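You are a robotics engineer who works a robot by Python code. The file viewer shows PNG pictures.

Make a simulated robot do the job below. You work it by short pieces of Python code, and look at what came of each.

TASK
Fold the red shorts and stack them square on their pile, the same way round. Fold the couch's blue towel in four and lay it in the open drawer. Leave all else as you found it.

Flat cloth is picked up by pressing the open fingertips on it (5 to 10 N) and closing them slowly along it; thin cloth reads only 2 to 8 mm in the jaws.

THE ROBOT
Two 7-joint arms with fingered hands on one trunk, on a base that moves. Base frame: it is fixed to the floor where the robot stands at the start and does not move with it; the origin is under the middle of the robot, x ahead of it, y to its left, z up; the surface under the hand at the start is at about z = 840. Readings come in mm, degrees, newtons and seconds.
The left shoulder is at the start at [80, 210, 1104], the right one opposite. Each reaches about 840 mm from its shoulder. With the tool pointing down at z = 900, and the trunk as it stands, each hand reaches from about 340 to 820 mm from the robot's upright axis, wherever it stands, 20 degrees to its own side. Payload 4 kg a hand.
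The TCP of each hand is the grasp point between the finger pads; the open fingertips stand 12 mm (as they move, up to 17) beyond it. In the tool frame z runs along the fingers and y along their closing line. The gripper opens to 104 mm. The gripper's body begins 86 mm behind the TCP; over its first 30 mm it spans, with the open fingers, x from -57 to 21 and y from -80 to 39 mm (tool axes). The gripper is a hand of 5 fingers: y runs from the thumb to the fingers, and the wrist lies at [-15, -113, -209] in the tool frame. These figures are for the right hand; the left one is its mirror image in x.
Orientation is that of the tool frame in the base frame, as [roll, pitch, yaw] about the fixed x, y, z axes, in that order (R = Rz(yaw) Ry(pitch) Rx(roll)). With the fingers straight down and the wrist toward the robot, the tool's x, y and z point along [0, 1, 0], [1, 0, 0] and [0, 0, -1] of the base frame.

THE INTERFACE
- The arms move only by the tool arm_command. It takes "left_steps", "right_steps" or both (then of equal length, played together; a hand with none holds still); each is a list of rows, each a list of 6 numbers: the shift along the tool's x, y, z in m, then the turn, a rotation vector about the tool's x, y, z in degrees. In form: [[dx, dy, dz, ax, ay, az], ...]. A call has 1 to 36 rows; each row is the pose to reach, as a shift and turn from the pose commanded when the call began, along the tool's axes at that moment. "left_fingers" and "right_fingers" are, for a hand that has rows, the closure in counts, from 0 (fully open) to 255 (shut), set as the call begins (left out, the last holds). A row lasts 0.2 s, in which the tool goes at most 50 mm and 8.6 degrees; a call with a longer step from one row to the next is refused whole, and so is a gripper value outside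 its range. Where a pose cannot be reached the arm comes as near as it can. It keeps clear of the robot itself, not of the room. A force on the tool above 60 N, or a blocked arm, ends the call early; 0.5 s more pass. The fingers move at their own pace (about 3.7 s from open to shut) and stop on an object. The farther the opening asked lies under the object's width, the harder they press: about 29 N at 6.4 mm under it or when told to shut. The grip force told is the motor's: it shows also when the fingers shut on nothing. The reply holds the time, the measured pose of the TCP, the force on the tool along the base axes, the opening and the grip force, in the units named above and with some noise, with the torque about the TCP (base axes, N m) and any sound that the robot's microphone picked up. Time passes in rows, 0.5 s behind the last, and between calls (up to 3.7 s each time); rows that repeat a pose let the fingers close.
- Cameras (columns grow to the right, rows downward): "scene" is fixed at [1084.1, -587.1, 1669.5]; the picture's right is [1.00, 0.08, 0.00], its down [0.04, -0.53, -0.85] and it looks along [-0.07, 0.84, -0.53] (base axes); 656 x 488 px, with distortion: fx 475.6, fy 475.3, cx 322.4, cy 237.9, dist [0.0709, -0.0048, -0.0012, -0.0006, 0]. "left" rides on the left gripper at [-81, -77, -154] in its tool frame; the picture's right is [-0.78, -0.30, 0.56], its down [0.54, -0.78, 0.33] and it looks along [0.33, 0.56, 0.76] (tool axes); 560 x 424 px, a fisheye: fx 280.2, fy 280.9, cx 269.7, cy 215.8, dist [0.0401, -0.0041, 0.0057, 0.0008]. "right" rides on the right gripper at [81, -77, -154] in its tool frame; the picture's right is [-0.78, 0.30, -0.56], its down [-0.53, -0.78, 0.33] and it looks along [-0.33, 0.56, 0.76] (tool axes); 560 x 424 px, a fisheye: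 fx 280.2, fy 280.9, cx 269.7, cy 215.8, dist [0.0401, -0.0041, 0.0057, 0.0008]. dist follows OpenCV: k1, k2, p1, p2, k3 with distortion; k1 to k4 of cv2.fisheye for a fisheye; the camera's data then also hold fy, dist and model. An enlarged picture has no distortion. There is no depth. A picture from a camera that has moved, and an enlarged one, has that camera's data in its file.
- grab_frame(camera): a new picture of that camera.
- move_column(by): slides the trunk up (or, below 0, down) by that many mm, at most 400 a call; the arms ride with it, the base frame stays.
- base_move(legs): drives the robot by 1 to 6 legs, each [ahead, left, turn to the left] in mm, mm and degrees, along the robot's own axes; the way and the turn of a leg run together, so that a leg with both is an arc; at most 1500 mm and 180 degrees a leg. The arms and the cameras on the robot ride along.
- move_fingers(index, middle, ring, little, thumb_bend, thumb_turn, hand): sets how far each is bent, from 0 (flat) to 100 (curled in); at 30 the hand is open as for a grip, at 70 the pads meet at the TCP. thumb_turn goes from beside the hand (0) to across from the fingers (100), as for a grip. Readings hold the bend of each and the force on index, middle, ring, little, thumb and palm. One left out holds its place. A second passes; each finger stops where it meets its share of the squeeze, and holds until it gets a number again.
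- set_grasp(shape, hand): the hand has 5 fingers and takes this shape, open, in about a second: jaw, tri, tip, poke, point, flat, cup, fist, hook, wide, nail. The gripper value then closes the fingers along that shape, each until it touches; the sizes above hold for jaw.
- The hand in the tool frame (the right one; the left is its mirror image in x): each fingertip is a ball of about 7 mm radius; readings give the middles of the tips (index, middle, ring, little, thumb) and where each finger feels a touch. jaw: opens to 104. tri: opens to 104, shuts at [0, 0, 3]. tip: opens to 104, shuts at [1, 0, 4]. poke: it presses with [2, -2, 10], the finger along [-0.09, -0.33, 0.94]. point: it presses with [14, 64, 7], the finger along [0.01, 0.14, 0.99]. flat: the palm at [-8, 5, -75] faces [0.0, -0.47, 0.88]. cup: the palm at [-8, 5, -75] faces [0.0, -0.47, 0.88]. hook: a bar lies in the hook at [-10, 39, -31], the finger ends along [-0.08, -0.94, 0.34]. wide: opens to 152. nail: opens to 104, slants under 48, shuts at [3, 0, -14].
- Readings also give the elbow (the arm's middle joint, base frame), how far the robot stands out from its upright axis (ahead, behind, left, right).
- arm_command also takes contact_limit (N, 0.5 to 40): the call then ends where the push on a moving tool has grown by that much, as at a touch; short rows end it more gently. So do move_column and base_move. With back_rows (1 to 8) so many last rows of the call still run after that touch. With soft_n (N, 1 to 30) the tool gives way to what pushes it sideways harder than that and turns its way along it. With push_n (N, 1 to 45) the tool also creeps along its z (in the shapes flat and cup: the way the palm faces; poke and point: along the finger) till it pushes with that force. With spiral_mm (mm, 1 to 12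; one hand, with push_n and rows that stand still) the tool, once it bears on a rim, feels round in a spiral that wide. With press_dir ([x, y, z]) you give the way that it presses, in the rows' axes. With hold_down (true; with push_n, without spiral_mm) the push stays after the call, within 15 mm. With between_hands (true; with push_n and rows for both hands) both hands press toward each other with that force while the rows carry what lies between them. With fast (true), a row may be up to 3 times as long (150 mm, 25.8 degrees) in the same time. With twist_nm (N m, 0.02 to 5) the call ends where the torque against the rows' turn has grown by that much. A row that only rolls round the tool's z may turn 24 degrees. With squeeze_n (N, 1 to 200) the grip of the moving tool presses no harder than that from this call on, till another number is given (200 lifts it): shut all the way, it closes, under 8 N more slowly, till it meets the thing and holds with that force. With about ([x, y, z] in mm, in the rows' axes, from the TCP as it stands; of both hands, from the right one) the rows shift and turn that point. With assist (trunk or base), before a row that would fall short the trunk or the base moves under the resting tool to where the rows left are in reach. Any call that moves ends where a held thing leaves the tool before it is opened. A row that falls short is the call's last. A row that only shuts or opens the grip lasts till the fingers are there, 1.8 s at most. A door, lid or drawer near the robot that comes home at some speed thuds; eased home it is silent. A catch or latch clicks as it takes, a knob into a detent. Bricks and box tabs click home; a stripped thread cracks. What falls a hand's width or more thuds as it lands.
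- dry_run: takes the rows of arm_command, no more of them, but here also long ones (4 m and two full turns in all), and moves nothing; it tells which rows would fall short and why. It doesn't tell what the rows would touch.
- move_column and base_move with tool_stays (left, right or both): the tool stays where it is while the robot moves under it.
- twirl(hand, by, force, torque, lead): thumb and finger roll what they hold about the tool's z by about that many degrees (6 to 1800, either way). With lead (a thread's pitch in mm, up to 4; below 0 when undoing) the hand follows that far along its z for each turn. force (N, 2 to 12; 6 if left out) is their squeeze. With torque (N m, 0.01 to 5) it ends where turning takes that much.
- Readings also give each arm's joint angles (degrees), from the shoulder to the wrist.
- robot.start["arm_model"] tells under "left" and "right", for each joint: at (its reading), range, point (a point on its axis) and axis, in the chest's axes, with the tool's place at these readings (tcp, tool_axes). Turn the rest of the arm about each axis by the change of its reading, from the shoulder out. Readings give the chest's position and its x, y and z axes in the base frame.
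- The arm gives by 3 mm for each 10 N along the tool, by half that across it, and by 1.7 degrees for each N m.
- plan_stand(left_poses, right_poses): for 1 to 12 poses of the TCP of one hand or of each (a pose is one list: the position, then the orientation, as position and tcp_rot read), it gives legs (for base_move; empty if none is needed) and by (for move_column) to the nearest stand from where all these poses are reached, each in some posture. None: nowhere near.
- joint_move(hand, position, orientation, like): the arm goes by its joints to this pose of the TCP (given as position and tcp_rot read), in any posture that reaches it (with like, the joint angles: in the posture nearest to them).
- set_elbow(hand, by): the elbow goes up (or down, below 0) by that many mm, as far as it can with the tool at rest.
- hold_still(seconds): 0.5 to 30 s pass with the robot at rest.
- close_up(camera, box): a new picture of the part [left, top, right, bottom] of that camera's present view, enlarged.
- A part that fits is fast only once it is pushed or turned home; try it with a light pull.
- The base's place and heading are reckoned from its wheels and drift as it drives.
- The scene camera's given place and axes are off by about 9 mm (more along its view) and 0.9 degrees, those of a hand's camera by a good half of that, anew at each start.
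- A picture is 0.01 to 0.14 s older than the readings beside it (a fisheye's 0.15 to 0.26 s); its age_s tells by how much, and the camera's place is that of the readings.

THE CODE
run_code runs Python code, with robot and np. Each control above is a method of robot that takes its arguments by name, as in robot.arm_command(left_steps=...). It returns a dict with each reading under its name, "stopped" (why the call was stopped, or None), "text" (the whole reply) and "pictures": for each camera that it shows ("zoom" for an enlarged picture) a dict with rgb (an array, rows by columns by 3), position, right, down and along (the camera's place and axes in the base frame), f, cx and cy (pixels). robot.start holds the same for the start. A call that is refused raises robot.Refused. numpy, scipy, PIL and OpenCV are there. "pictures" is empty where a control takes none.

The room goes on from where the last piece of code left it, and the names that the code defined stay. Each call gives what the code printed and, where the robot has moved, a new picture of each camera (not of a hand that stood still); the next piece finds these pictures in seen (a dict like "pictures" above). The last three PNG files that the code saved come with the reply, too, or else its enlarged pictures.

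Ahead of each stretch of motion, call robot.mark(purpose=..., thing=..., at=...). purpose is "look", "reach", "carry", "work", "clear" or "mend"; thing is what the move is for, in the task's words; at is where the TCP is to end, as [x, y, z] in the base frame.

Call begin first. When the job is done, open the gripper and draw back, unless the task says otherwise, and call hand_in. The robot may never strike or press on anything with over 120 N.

Request:
begin()

```text
The code runs in /workdir/runs/start0.
clock: 0.0
left_position: [337.9, 410.8, 1013.4]
left_tcp_rot: [-180.0, 0.2, 90.1]
left_contact_force: [0.0, 0.0, 0.0]
left_moment: [0.0, 0.0, 0.0]
left_width: 103.6
left_gripper_force: 0.1
left_shape: jaw
left_bend: [30.0, 30.0, 30.0, 30.0, 30.0, 97.0]
left_finger forces: [0.0, 0.0, 0.1, 0.1, 0.1, 0.1]
left_fingertips: [[-5.6, 58.4, 3.4], [11.0, 59.7, 3.8], [27.8, 59.7, 0.3], [43.9, 57.5, -19.1], [0.5, -59.6, 2.4]]
left_joint angles: [-90.6, -66.5, 144.5, 116.2, 78.6, -111.1, 7.4]
left_elbow: [71.0, 479.0, 970.0]
right_position: [591.0, 30.2, 998.8]
right_tcp_rot: [-179.9, 0.2, 90.0]
right_contact_force: [0.0, 0.0, 0.0]
right_moment: [0.0, 0.0, 0.0]
right_width: 103.6
right_gripper_force: 0.0
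right_shape: jaw
right_bend: [30.0, 30.0, 30.0, 30.0, 30.0, 97.0]
right_finger forces: [0.1, 0.1, 0.1, 0.1, 0.0, 0.0]
right_fingertips: [[5.8, 58.3, 2.8], [-11.4, 59.1, 4.5], [-28.9, 59.1, -0.1], [-43.6, 56.8, -18.6], [-0.1, -59.4, 2.5]]
right_joint angles: [-43.9, 70.7, 24.9, 70.7, -39.9, -97.7, 7.3]
right_elbow: [274.0, -12.0, 988.0]
trunk travel left (down, up): [-479.0, 361.0]
robot x, y, heading: [3.5, 0.6, -0.1]
stands out: [670.0, 270.0, 550.0, 300.0]
chest position: [2.4, 2.0, 1104.3]
chest axes: [[1.0, 0.0, -0.0022], [0.0, 1.0, -0.0018], [0.0022, 0.0018, 1.0]]
at 0 s; pictures: scene, right, left
```

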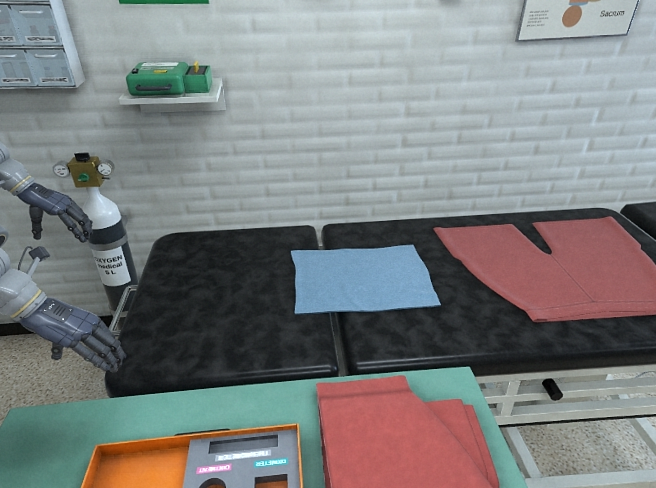

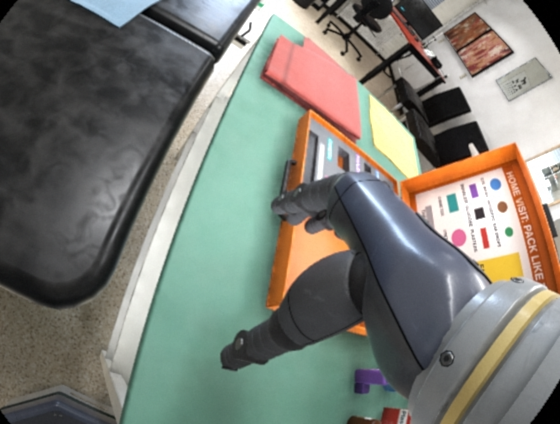

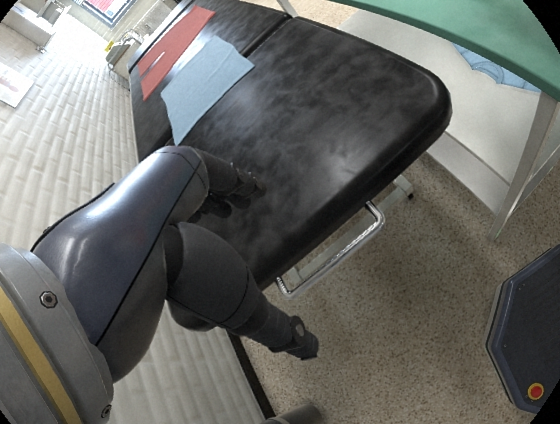

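```python
import numpy as np, cv2, json
from PIL import Image
s=robot.start
print(s.keys())
for k,p in s['pictures'].items():
    print(k,{a:(b if a!='rgb' else b.shape) for a,b in p.items()})
print(s['arm_model'])
for k,p in s['pictures'].items():
    Image.fromarray(p['rgb']).resize((p['rgb'].shape[1]*2,p['rgb'].shape[0]*2),Image.LANCZOS).save(f'{k}0.png')
print([m for m in dir(robot) if not m.startswith('_')])
```

```text
dict_keys(['stopped', 'text', 'clock', 'left_position', 'left_tcp_rot', 'left_contact_force', 'left_moment', 'left_width', 'left_gripper_force', 'left_shape', 'left_bend', 'left_finger forces', 'left_fingertips', 'left_joint angles', 'left_elbow', 'right_position', 'right_tcp_rot', 'right_contact_force', 'right_moment', 'right_width', 'right_gripper_force', 'right_shape', 'right_bend', 'right_finger forces', 'right_fingertips', 'right_joint angles', 'right_elbow', 'trunk travel left (down, up)', 'robot x, y, heading', 'stands out', 'chest position', 'chest axes', 'pictures', 'arm_model'])
scene {'position': array([1084.1, -587.1, 1669.5]), 'right': array([0.9968, 0.0797, 0.    ]), 'down': array([ 0.0425, -0.5322, -0.8456]), 'along': array([-0.0674,  0.8429, -0.5339]), 'f': 475.6, 'cx': 322.4, 'cy': 237.9, 'fy': 475.3, 'dist': array([ 0.0709, -0.0048, -0.0012, -0.0006,  0.    ]), 'model': 'radial', 'age_s': 0.032, 'rgb': (488, 656, 3)}
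right {'position': array([ 514.4,  111.5, 1153. ]), 'right': array([ 0.2979, -0.7746,  0.5581]), 'down': array([-0.7776, -0.536 , -0.3288]), 'along': array([ 0.5537, -0.3359, -0.7619]), 'f': 280.2, 'cx': 269.7, 'cy': 215.8, 'fy': 280.9, 'dist': array([ 0.0401, -0.0041,  0.0057,  0.0008]), 'model': 'fisheye', 'age_s': 0.214, 'rgb': (424, 560, 3)}
left {'position': array([ 260.7,  330. , 1167.6]), 'right': array([-0.2954, -0.7781, -0.5543]), 'down': array([-0.7782,  0.5325, -0.3329]), 'along': array([ 0.5542,  0.333 , -0.7629]), 'f': 280.2, 'cx': 269.7, 'cy': 215.8, 'fy': 280.9, 'dist': array([ 0.0401, -0.0041,  0.0057,  0.0008]), 'model': 'fisheye', 'age_s': 0.229, 'rgb': (424, 560, 3)}
{'left': {'at': [-90.57, -66.48, 144.46, 116.18, 78.64, -111.15, 7.39], 'range': [[-107.0, 107.0], [-66.0, 124.0], [-147.0, 147.0], [2.0, 147.0], [-164.0, 164.0], [-115.0, 115.0], [-172.0, 172.0]], 'point': [[77.5, 207.8, 70.6], [77.6, 208.0, 0.6], [78.5, 290.6, -35.1], [68.9, 476.9, -133.5], [113.4, 446.1, -51.7], [219.2, 421.7, 121.0], [261.6, 421.8, 65.2]], 'axis': [[-0.0022, -0.0018, 1.0], [-0.9999, 0.0099, -0.0021], [-0.0099, -0.9176, 0.3974], [0.8125, -0.239, -0.5316], [-0.5187, 0.1197, -0.8465], [-0.1008, -0.9918, -0.0785], [-0.6047, -0.0016, 0.7964]], 'slides': [False, False, False, False, False, False, False], 'tcp': [333.5, 407.1, -87.8], 'tool_axes': [[-0.0017, 1.0, 0.0007], [1.0, 0.0017, 0.0037], [0.0037, 0.0007, -1.0]]}, 'right': {'at': [-43.95, 70.66, 24.86, 70.72, -39.92, -97.72, 7.33], 'range': [[-107.0, 107.0], [-66.0, 124.0], [-147.0, 147.0], [2.0, 147.0], [-164.0, 164.0], [-115.0, 115.0], [-172.0, 172.0]], 'point': [[77.5, -212.2, 69.9], [77.6, -212.0, -0.1], [138.8, -153.0, -29.7], [271.5, -13.5, -115.8], [329.4, -14.4, -36.7], [472.7, 11.4, 106.2], [515.0, 11.4, 50.4]],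 'axis': [[0.0022, 0.0018, -1.0], [0.694, -0.72, 0.0002], [0.68, 0.6555, -0.3285], [0.5303, -0.7491, -0.3969], [0.7024, 0.1262, 0.7005], [0.1021, -0.9918, 0.0763], [0.6037, 0.0008, -0.7972]], 'slides': [False, False, False, False, False, False, False], 'tcp': [586.7, 26.6, -102.8], 'tool_axes': [[-0.0004, 1.0, 0.0007], [1.0, 0.0004, 0.0023], [0.0023, 0.0007, -1.0]]}}
['Refused', 'start']
at 0 s; pictures: scene0.png, right0.png, left0.png
```

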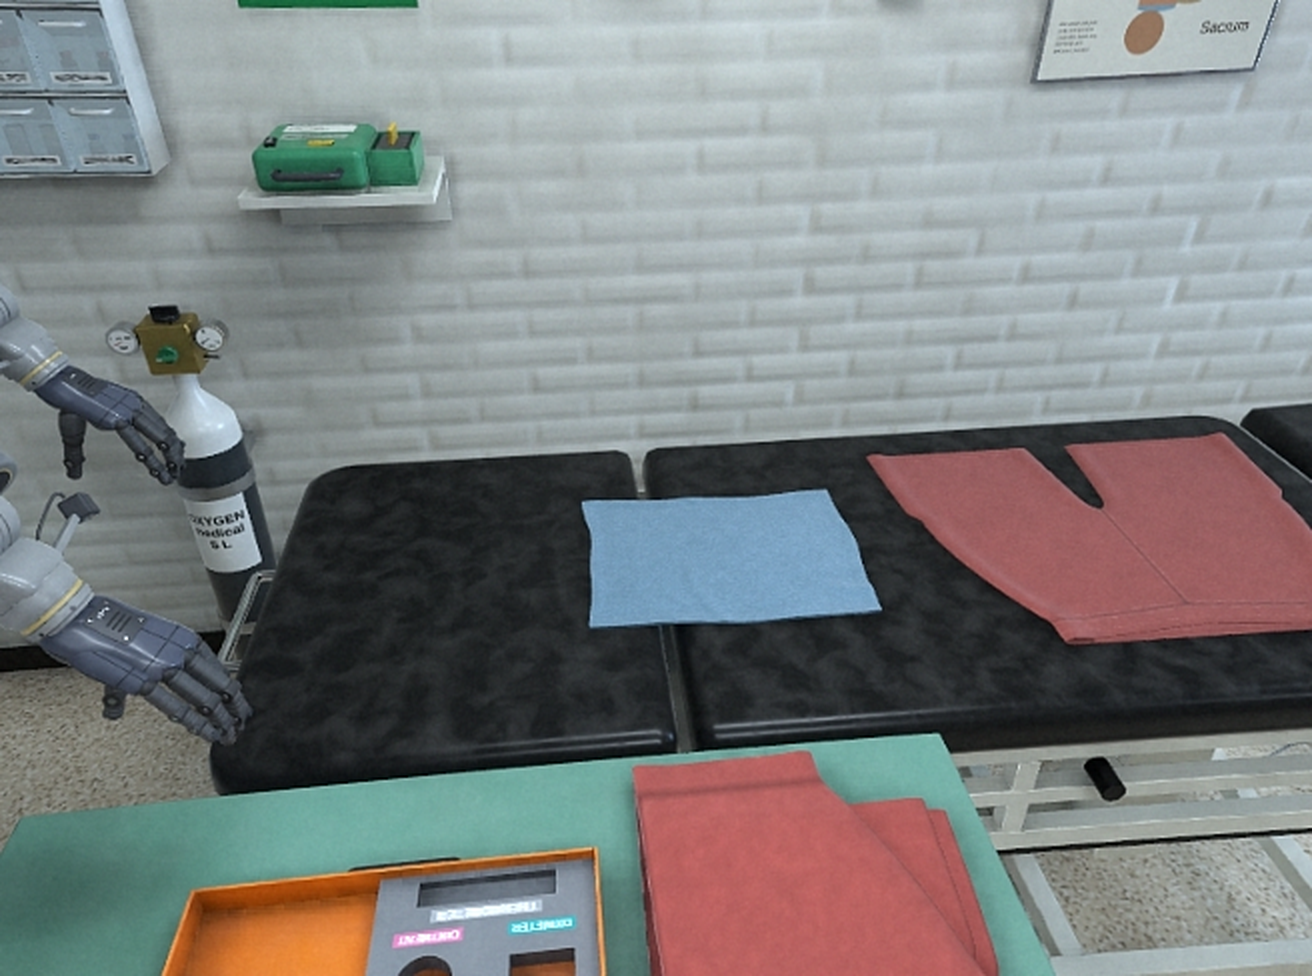

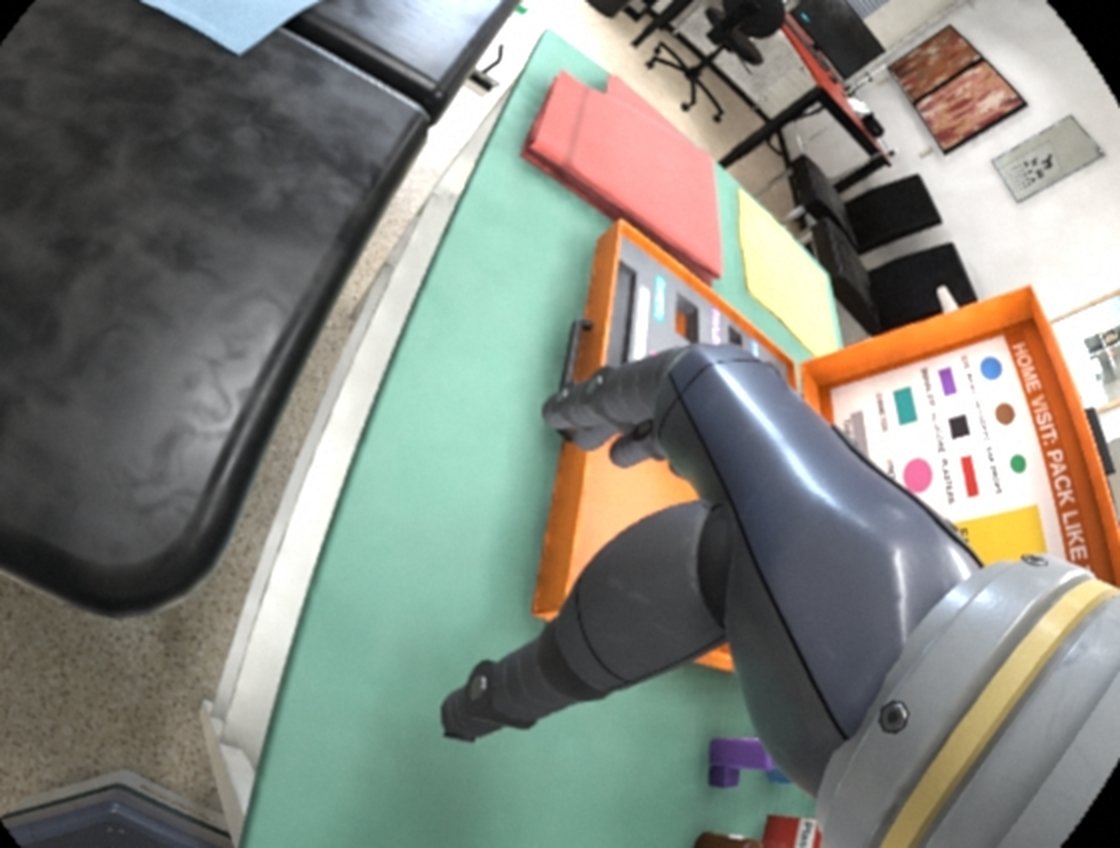

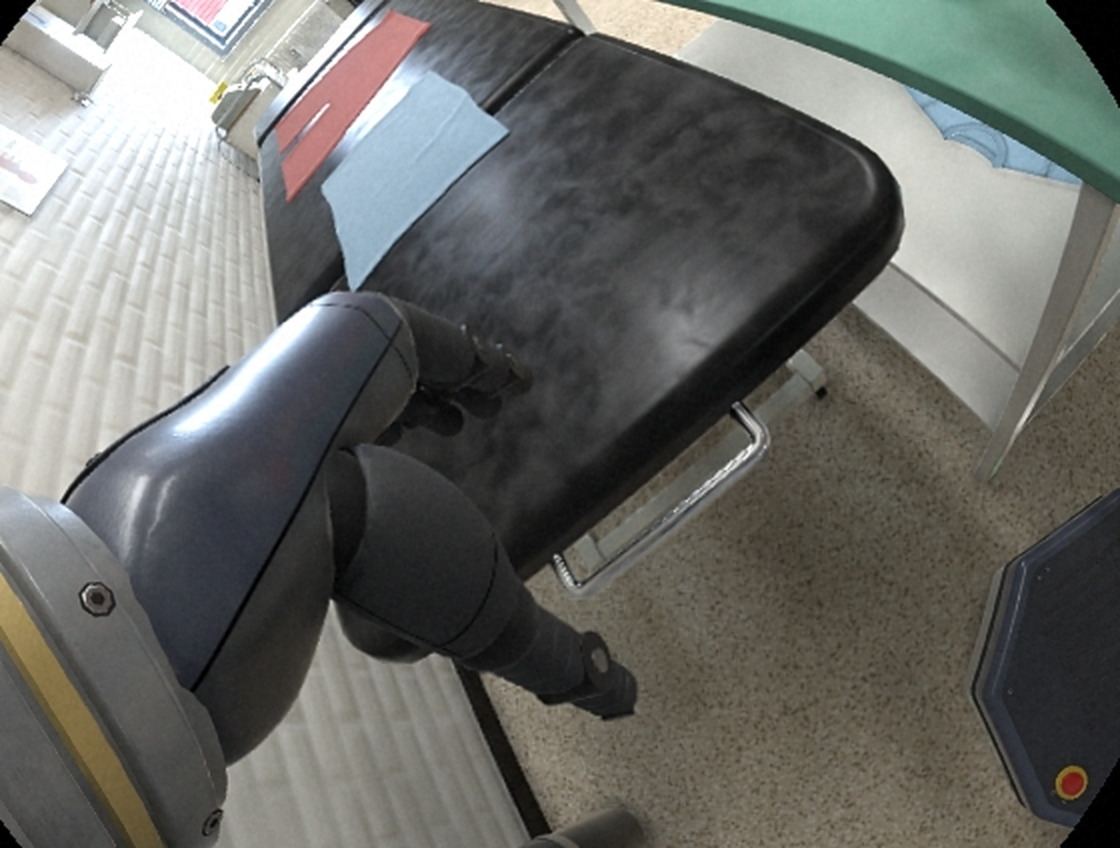

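```python
import numpy as np, cv2
from PIL import Image
from scipy.spatial.transform import Rotation as Rot
def camK(p):
    return np.array([[p['f'],0,p['cx']],[0,p.get('fy',p['f']),p['cy']],[0,0,1.]])
def camR(p):
    return np.array([p['right'],p['down'],p['along']],float)
def ray(p,uv):
    uv=np.array(uv,float).reshape(-1,1,2)
    K=camK(p)
    m=p.get('model')
    if m=='fisheye':
        d=p['dist']; x=(uv[:,0,0]-K[0,2])/K[0,0]; y=(uv[:,0,1]-K[1,2])/K[1,1]
        td=np.hypot(x,y); th=td.copy()
        for _ in range(20):
            f=th*(1+d[0]*th**2+d[1]*th**4+d[2]*th**6+d[3]*th**8)-td
            df=1+3*d[0]*th**2+5*d[1]*th**4+7*d[2]*th**6+9*d[3]*th**8
            th-=f/df
        s=np.sin(th)/np.maximum(td,1e-9)
        v=np.stack([x*s,y*s,np.cos(th)],1)
    elif m=='radial':
        n=cv2.undistortPoints(uv,K,np.array(p['dist'],float))[:,0]
        v=np.c_[n,np.ones(len(n))]
    else:
        v=np.c_[(uv[:,0,0]-K[0,2])/K[0,0],(uv[:,0,1]-K[1,2])/K[1,1],np.ones(len(uv))]
    v=v@camR(p)
    return v/np.linalg.norm(v,axis=1,keepdims=True)
def onz(p,uv,z):
    r=ray(p,uv); o=np.array(p['position'],float)
    t=(z-o[2])/r[:,2]
    return o+r*t[:,None]
def proj(p,P):
    P=np.array(P,float).reshape(-1,3)
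    c=(P-np.array(p['position']))@camR(p).T
    K=camK(p); m=p.get('model')
    if m=='fisheye':
        d=p['dist']; r=np.hypot(c[:,0],c[:,1]); th=np.arctan2(r,c[:,2])
        td=th*(1+d[0]*th**2+d[1]*th**4+d[2]*th**6+d[3]*th**8)
        x=c[:,0]/np.maximum(r,1e-9)*td; y=c[:,1]/np.maximum(r,1e-9)*td
        bad=th>1.45
    else:
        x=c[:,0]/c[:,2]; y=c[:,1]/c[:,2]; bad=c[:,2]<=1e-6
        if m=='radial':
            k1,k2,p1,p2,k3=p['dist']; r2=x*x+y*y; bad|=r2>2
            f=1+k1*r2+k2*r2**2+k3*r2**3
            x,y=x*f+2*p1*x*y+p2*(r2+2*x*x), y*f+p1*(r2+2*y*y)+2*p2*x*y
    uv=np.c_[x*K[0,0]+K[0,2],y*K[1,1]+K[1,2]]
    uv[bad]=-1e4
    return uv
def tri(obs):
    A=np.zeros((3,3));b=np.zeros(3);L=[]
    for p,uv in obs:
        r=ray(p,uv)[0];o=np.array(p['position'],float);M=np.eye(3)-np.outer(r,r);A+=M;b+=M@o;L.append((M,o))
    X=np.linalg.solve(A,b)
    return X.round(1),[round(float(np.linalg.norm(M@(X-o))),1) for M,o in L]
def ortho(p,z,x0,x1,y0,y1,s=1.0,grid=100):
    # top view: x to the right, y up
    xs=np.arange(x0,x1,1/s); ys=np.arange(y1,y0,-1/s)
    X,Y=np.meshgrid(xs,ys)
    uv=proj(p,np.c_[X.ravel(),Y.ravel(),np.full(X.size,z)]).astype(np.float32)
    im=cv2.remap(p['rgb'],uv[:,0].reshape(X.shape),uv[:,1].reshape(X.shape),cv2.INTER_CUBIC)
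    im=np.ascontiguousarray(im)
    if grid:
        ov=im.copy()
        for x in range(int(np.ceil(x0/grid))*grid,int(x1),grid):
            cv2.line(ov,(int((x-x0)*s),0),(int((x-x0)*s),im.shape[0]),(255,255,0),1)
        for y in range(int(np.ceil(y0/grid))*grid,int(y1),grid):
            cv2.line(ov,(0,int((y1-y)*s)),(im.shape[1],int((y1-y)*s)),(255,255,0),1)
        im=cv2.addWeighted(ov,.3,im,.7,0)
        for x in range(int(np.ceil(x0/grid))*grid,int(x1),grid):
            cv2.putText(im,str(x),(int((x-x0)*s)+2,12),0,.38,(255,255,0),1)
        for y in range(int(np.ceil(y0/grid))*grid,int(y1),grid):
            cv2.putText(im,str(y),(2,int((y1-y)*s)-2),0,.38,(255,255,0),1)
    return im
def save(im,n): Image.fromarray(im).save(n)
S0=robot.start['pictures']
z1=robot.close_up(camera='right',box=[280,0,500,170])['pictures']['zoom']
z2=robot.close_up(camera='left',box=[40,0,220,140])['pictures']['zoom']
z3=robot.close_up(camera='left',box=[330,0,560,250])['pictures']['zoom']
print({a:(b if a!='rgb' else b.shape) for a,b in z1.items()})
```

```text
{'position': array([ 514.4,  111.5, 1153. ]), 'right': array([ 0.2979, -0.7746,  0.5581]), 'down': array([-0.7776, -0.536 , -0.3288]), 'along': array([ 0.5537, -0.3359, -0.7619]), 'f': 430.7, 'cx': -16.2, 'cy': 584.4, 'age_s': 0.214, 'rgb': (560, 560, 3)}
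at 0 s; pictures: 002_zoom.png, 003_zoom.png, 004_zoom.png
```

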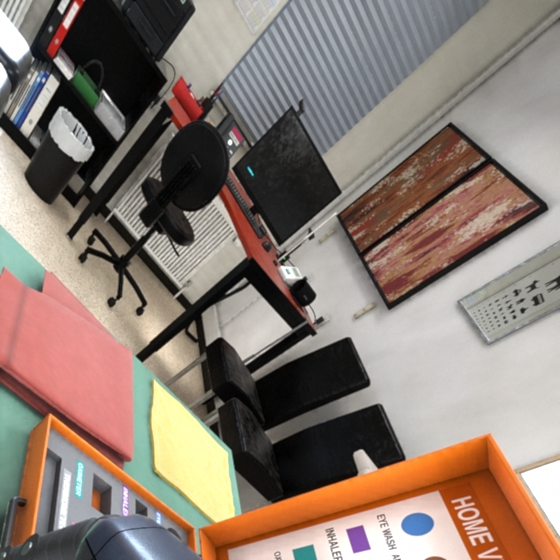

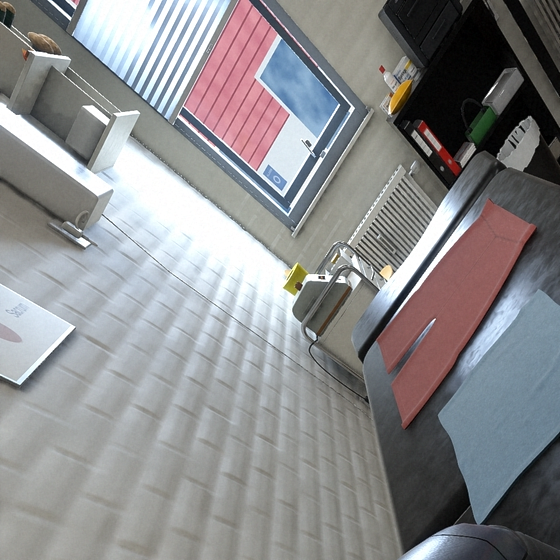

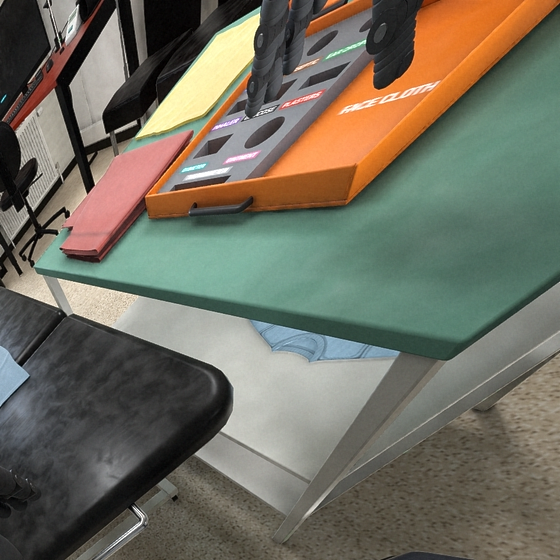

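```python
def upright(p,look,fov=70,W=900,H=700,up=(0,0,1)):
    a=np.array(look,float); a/=np.linalg.norm(a)
    r=np.cross(a,up); r/=np.linalg.norm(r); d=np.cross(a,r)
    f=W/2/np.tan(np.radians(fov/2))
    u,v=np.meshgrid(np.arange(W)-W/2,np.arange(H)-H/2)
    D=a[None]+r[None]*(u.ravel()/f)[:,None]+d[None]*(v.ravel()/f)[:,None]
    uv=proj(p,np.array(p['position'])+1000*D).astype(np.float32)
    im=cv2.remap(p['rgb'],uv[:,0].reshape(H,W),uv[:,1].reshape(H,W),cv2.INTER_CUBIC)
    return dict(rgb=im,position=p['position'],right=r,down=d,along=a,f=f,cx=W/2,cy=H/2)
def cu(cam,box):
    return robot.close_up(camera=cam,box=[int(b) for b in box])['pictures']['zoom']
za=cu('right',[0,0,280,200]); zb=cu('right',[0,220,280,424]); zc=cu('right',[330,200,560,424])
```

```text
at 0 s; pictures: 005_zoom.png, 006_zoom.png, 007_zoom.png
```

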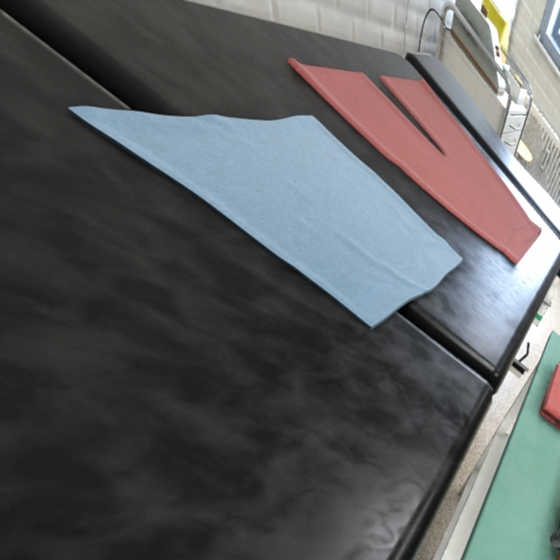

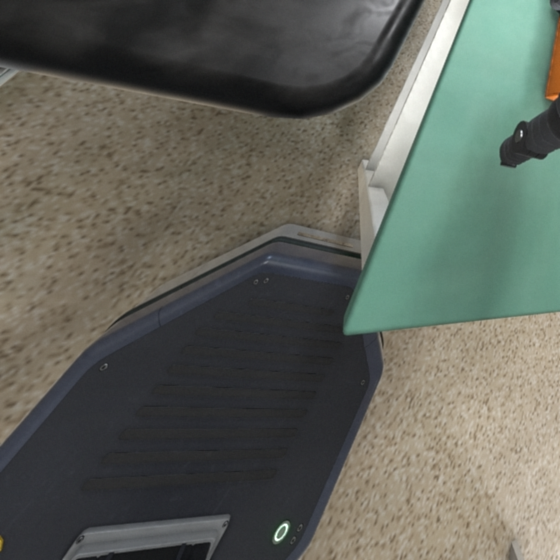

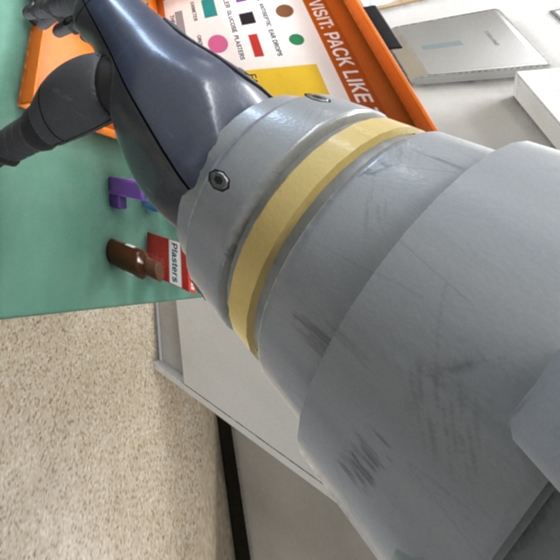

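```python
zd=cu('scene',[420,160,656,396]); ze=cu('scene',[300,320,520,488]); zf=cu('scene',[270,200,460,350])
for z in (zd,ze,zf): print({a:(b if a!='rgb' else b.shape) for a,b in z.items()})
```

```text
{'position': array([1084.1, -587.1, 1669.5]), 'right': array([0.9968, 0.0797, 0.    ]), 'down': array([ 0.0425, -0.5322, -0.8456]), 'along': array([-0.0674,  0.8429, -0.5339]), 'f': 992.1, 'cx': -36.3, 'cy': 161.6, 'age_s': 0.032, 'rgb': (489, 656, 3)}
{'position': array([1084.1, -587.1, 1669.5]), 'right': array([0.9968, 0.0797, 0.    ]), 'down': array([ 0.0425, -0.5322, -0.8456]), 'along': array([-0.0674,  0.8429, -0.5339]), 'f': 1410.2, 'cx': 71.9, 'cy': -241.0, 'age_s': 0.032, 'rgb': (489, 656, 3)}
{'position': array([1084.1, -587.1, 1669.5]), 'right': array([0.9968, 0.0797, 0.    ]), 'down': array([ 0.0425, -0.5322, -0.8456]), 'along': array([-0.0674,  0.8429, -0.5339]), 'f': 1553.4, 'cx': 189.8, 'cy': 123.7, 'age_s': 0.032, 'rgb': (489, 656, 3)}
at 0 s; pictures: 008_zoom.png, 009_zoom.png, 010_zoom.png
```

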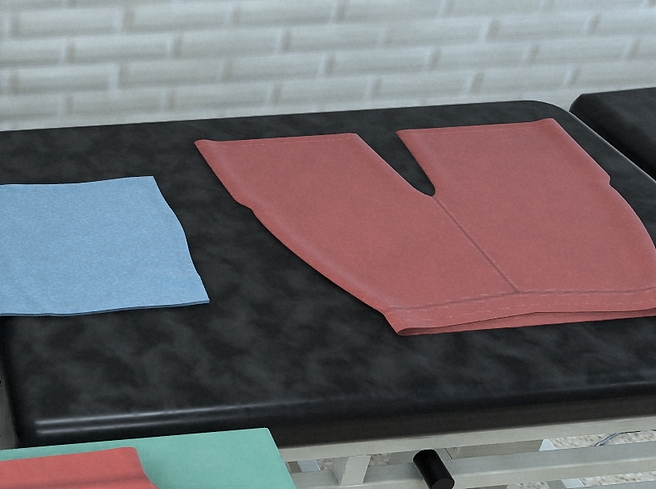

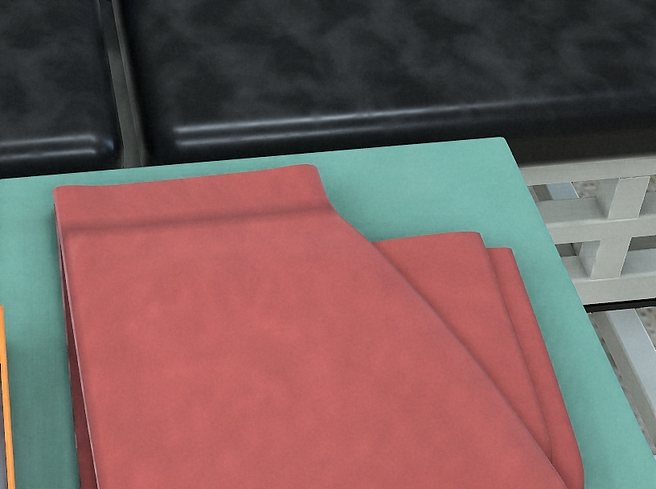

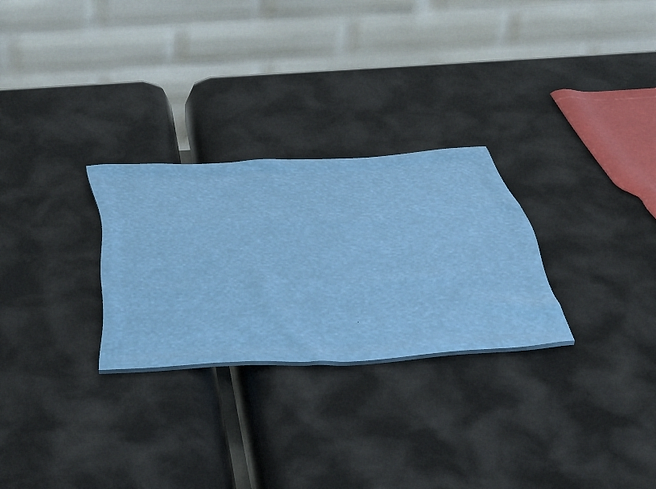

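```python
print('towel FL',tri([(zf,(87,166)),(za,(69,108)),(S0['left'],(176.5,145))]))
print('towel FR',tri([(zf,(486,147)),(za,(313,116)),(z2,(438,415))]))
print('towel NR',tri([(zf,(574,342)),(za,(462,258)),(z2,(540,290))]))
print('towel NL',tri([(zf,(99,371)),(za,(373,326)),(S0['left'],(254.5,66))]))
print('shorts leg L out',tri([(zd,(195,141)),(za,(289,60)),(z2,(404,428))]))
print('shorts waist L',tri([(zd,(400,333)),(za,(516,264)),(z2,(535,226))]))
print('crotch',tri([(zd,(434,196)),(za,(444,154)),(z2,(435,318))]))
print('table corner',tri([(ze,(505,138)),(S0['right'],(274,15)),(z3,(35,266))]))
print('table near corner',tri([(S0['scene'],(11,408)),(zb,(344,333)),(z3,(455,347))]))
print('pile waist L',tri([(ze,(55,187)),(S0['right'],(263,73)),(z3,(100,252))]))
save(ortho(S0['scene'],700,300,2400,-100,1000,0.6),'a.png')
save(ortho(S0['right'],840,200,1600,-900,300,0.8),'b.png')
```

```text
towel FL (array([881. , 665.6, 819.5]), [2.6, 5.6, 3.6])
towel FR (array([1274.5,  724.4,  818.9]), [6.2, 8.8, 3.4])
towel NR (array([1322.4,  433.1,  815.5]), [7.1, 10.6, 6.0])
towel NL (array([929.9, 376.4, 813. ]), [2.4, 6.1, 4.5])
shorts leg L out (array([1350.7,  824.1,  824.9]), [8.2, 9.6, 2.1])
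shorts waist L (array([1550.7,  382. ,  819.6]), [9.1, 16.5, 9.1])
crotch (array([1691.3,  696.3,  819.2]), [10.0, 14.6, 5.8])
table corner (array([1347.9,  182.8,  845.3]), [11.4, 16.2, 9.1])
table near corner (array([390.6,  30.2, 837.8]), [5.7, 7.2, 5.0])
pile waist L (array([1010. ,   96.8,  865.1]), [9.4, 13.5, 11.8])
at 0 s; pictures: a.png, b.png
```

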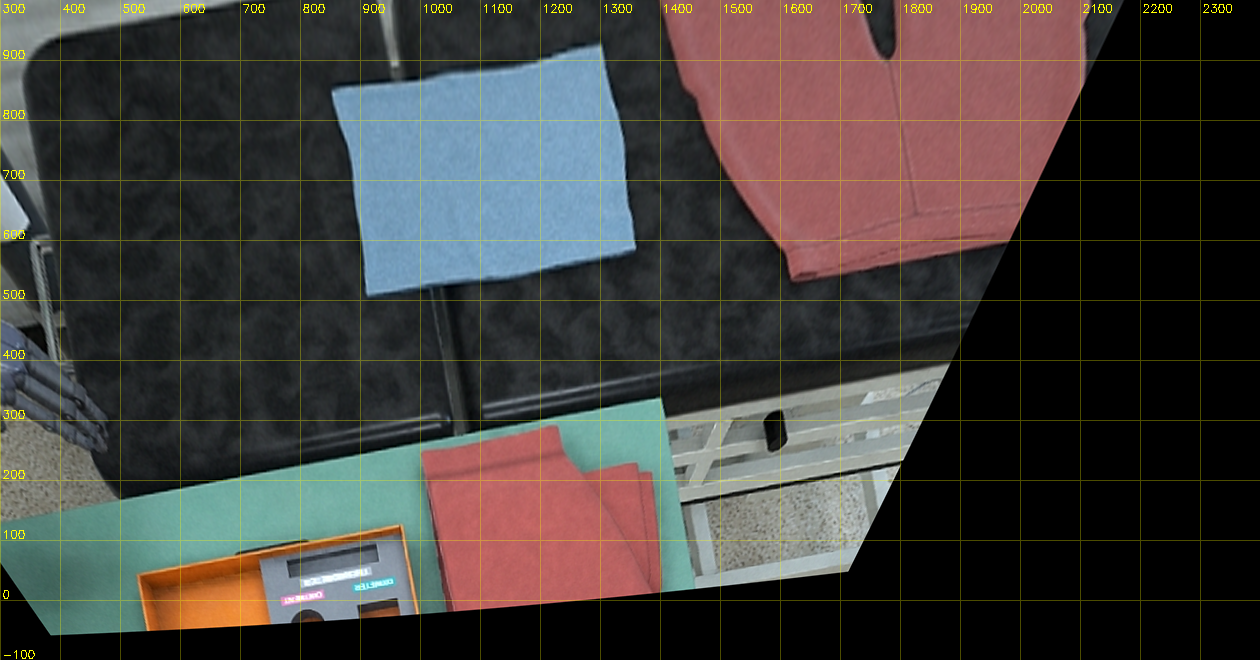

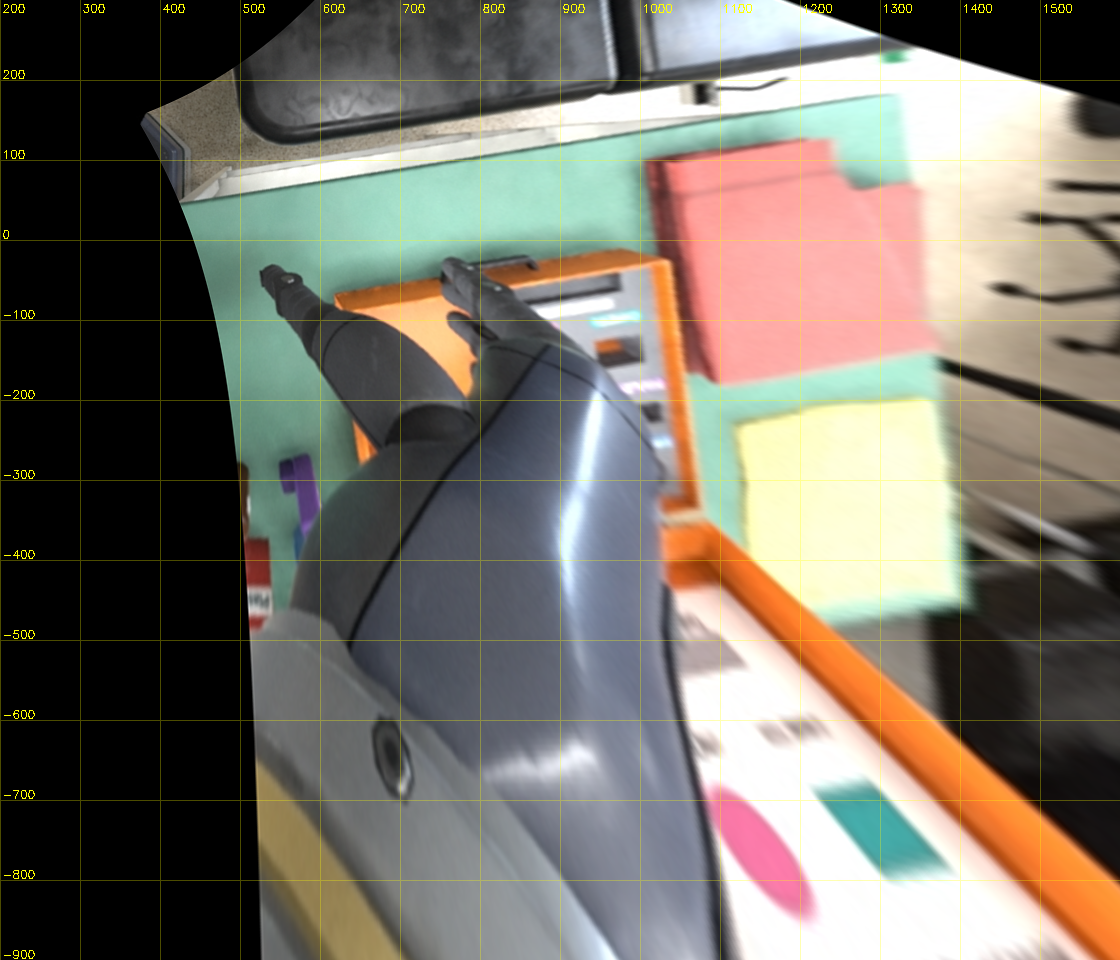

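```python
def zooms(cam,boxes): return [cu(cam,b) for b in boxes]
def mosaic(ps,look,fov=80,W=1100,H=800,up=(0,0,1)):
    a=np.array(look,float); a/=np.linalg.norm(a)
    r=np.cross(a,up); r/=np.linalg.norm(r); d=np.cross(a,r)
    f=W/2/np.tan(np.radians(fov/2))
    u,v=np.meshgrid(np.arange(W)-W/2,np.arange(H)-H/2)
    D=a[None]+r[None]*(u.ravel()/f)[:,None]+d[None]*(v.ravel()/f)[:,None]
    out=np.zeros((H,W,3),np.uint8)
    for p in ps:
        uv=proj(p,np.array(p['position'])+1000*D).astype(np.float32)
        h,w=p['rgb'].shape[:2]
        ok=((uv[:,0]>=0)&(uv[:,0]<=w-1)&(uv[:,1]>=0)&(uv[:,1]<=h-1)).reshape(H,W)
        im=cv2.remap(p['rgb'],uv[:,0].reshape(H,W),uv[:,1].reshape(H,W),cv2.INTER_CUBIC)
        out[ok]=im[ok]
    return dict(rgb=out,position=ps[0]['position'],right=r,down=d,along=a,f=f,cx=W/2,cy=H/2)
ZR=zooms('right',[[400,0,560,140],[440,100,560,260],[460,250,560,424],[300,300,460,424],[200,0,330,100],[150,320,300,424]])
ZL=zooms('left',[[200,0,400,120],[0,0,130,130],[400,250,560,424],[200,300,400,424],[0,130,130,300],[440,0,560,130]])
m1=mosaic([S0['right'],za,zb,zc,z1]+ZR,[0.5,-1,-0.35],110)
m2=mosaic([S0['right'],za,zb,zc,z1]+ZR,[1,-0.2,-0.25],90)
m3=mosaic([S0['left'],z2,z3]+ZL,[1,-0.5,-0.5],110)
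save(m1['rgb'],'a.png');save(m2['rgb'],'b.png');save(m3['rgb'],'c.png')
```

```text
at 0 s; pictures: a.png, b.png, c.png
```

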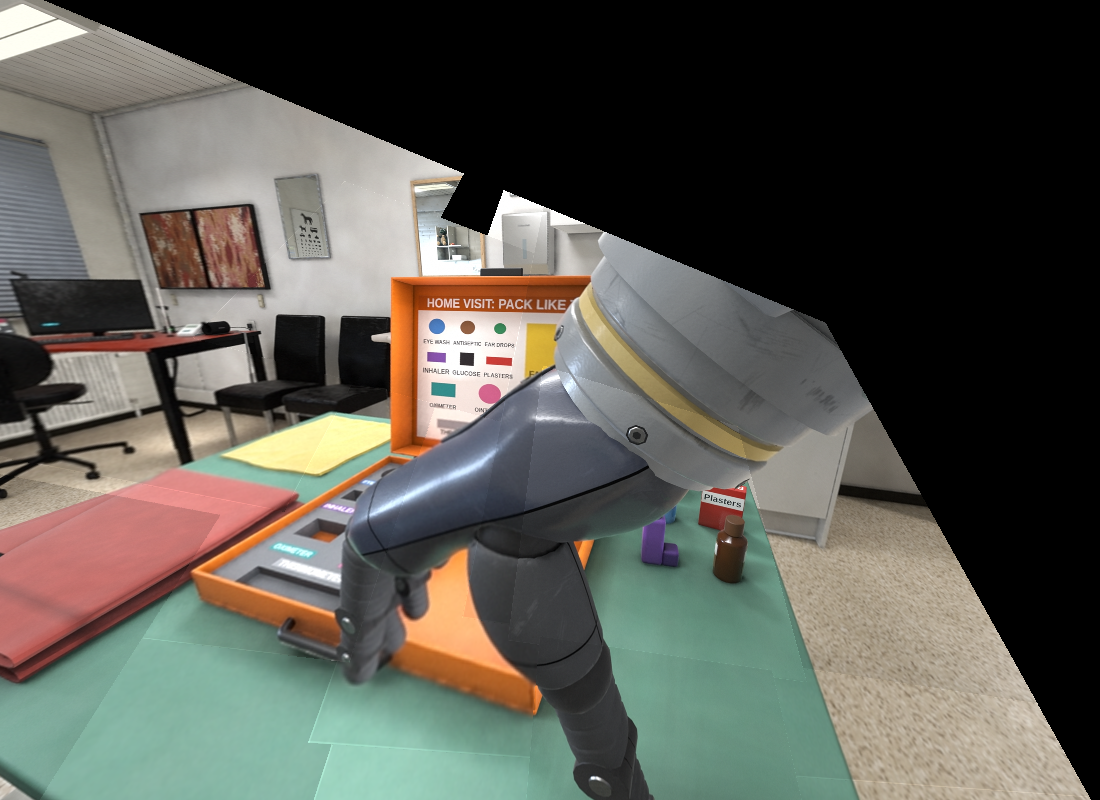

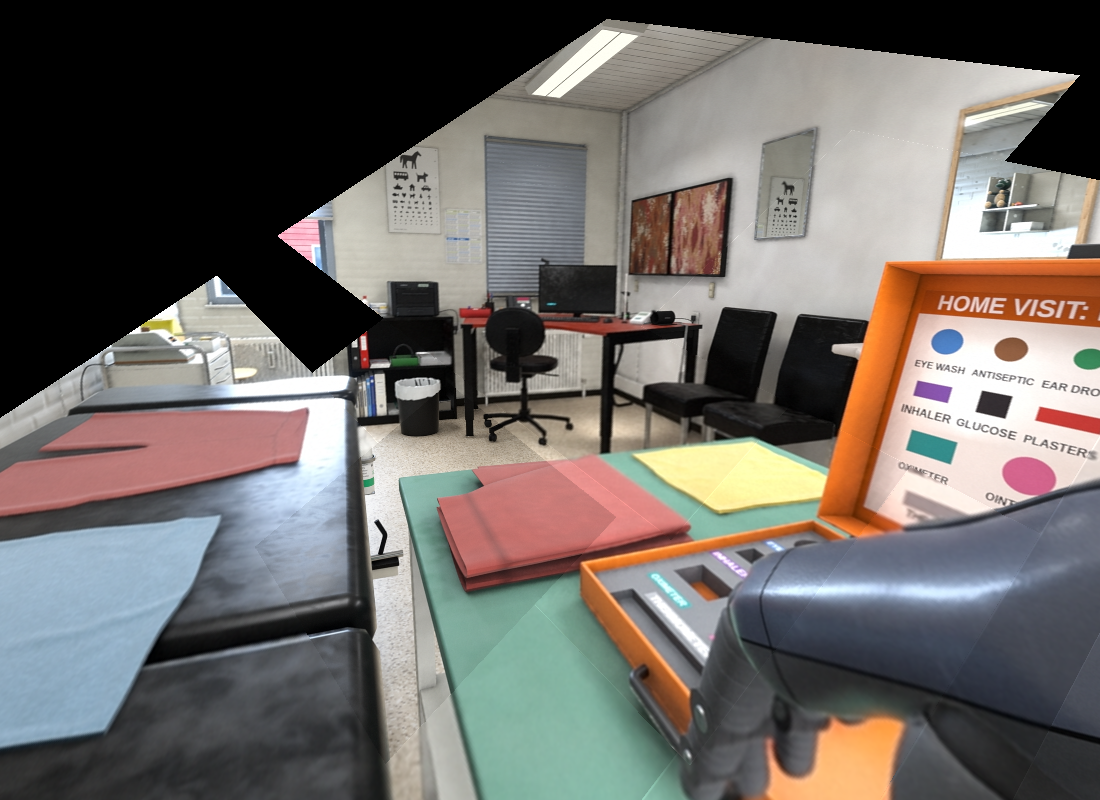

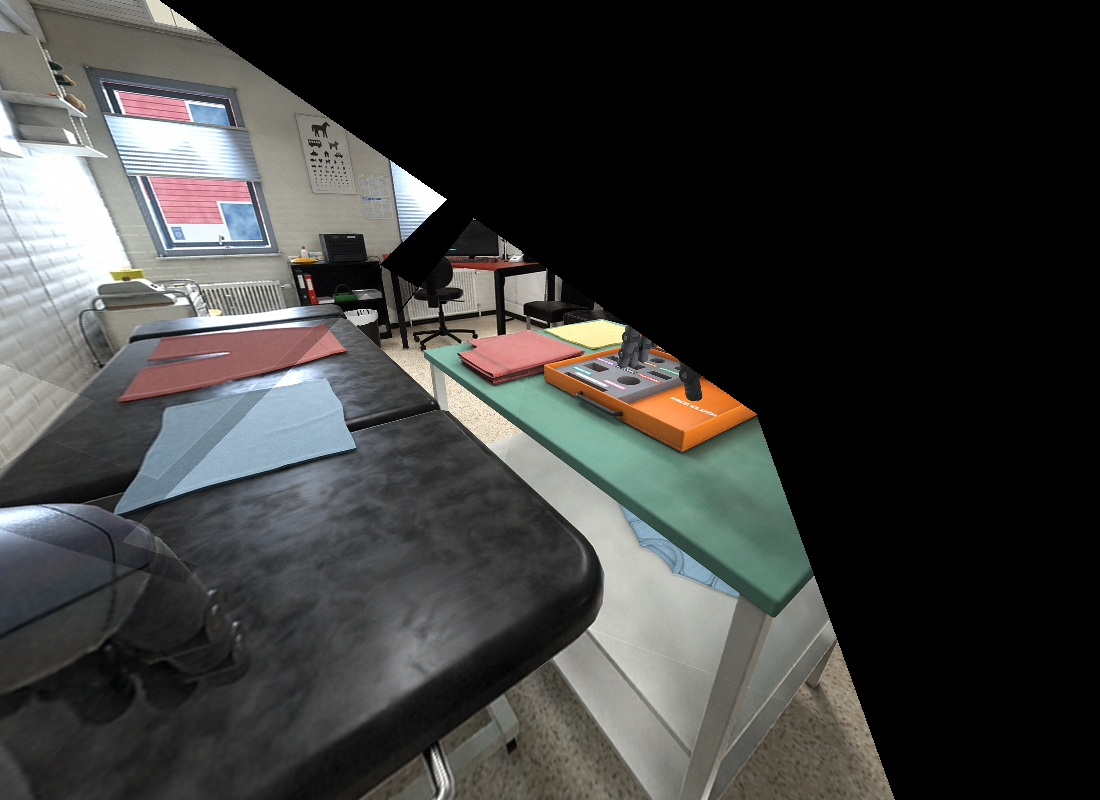

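```python
def ortho_m(ps,z,x0,x1,y0,y1,s=1.0,grid=100):
    xs=np.arange(x0,x1,1/s); ys=np.arange(y1,y0,-1/s)
    X,Y=np.meshgrid(xs,ys); im=np.zeros(X.shape+(3,),np.uint8)
    for p in ps:
        uv=proj(p,np.c_[X.ravel(),Y.ravel(),np.full(X.size,z)]).astype(np.float32)
        h,w=p['rgb'].shape[:2]
        ok=((uv[:,0]>=0)&(uv[:,0]<=w-1)&(uv[:,1]>=0)&(uv[:,1]<=h-1)).reshape(X.shape)
        i=cv2.remap(p['rgb'],uv[:,0].reshape(X.shape),uv[:,1].reshape(X.shape),cv2.INTER_CUBIC)
        im[ok]=i[ok]
    if grid:
        ov=im.copy()
        for x in range(int(np.ceil(x0/grid))*grid,int(x1),grid):
            cv2.line(ov,(int((x-x0)*s),0),(int((x-x0)*s),im.shape[0]),(255,255,0),1)
        for y in range(int(np.ceil(y0/grid))*grid,int(y1),grid):
            cv2.line(ov,(0,int((y1-y)*s)),(im.shape[1],int((y1-y)*s)),(255,255,0),1)
        im=cv2.addWeighted(ov,.3,im,.7,0)
        for x in range(int(np.ceil(x0/grid))*grid,int(x1),grid):
            cv2.putText(im,str(x),(int((x-x0)*s)+2,12),0,.38,(255,255,0),1)
        for y in range(int(np.ceil(y0/grid))*grid,int(y1),grid):
            cv2.putText(im,str(y),(2,int((y1-y)*s)-2),0,.38,(255,255,0),1)
    return im
RA=[S0['right'],za,zb,zc,z1]+ZR; LA=[S0['left'],z2,z3]+ZL
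save(ortho_m(RA,0,-1500,5500,-3000,1500,0.18,500),'a.png')
save(ortho_m(LA,0,-1500,2500,-1500,2000,0.28,500),'b.png')
save(mosaic(LA,[0,1,-0.6],120)['rgb'],'c.png')
```

```text
at 0 s; pictures: a.png, b.png, c.png
```

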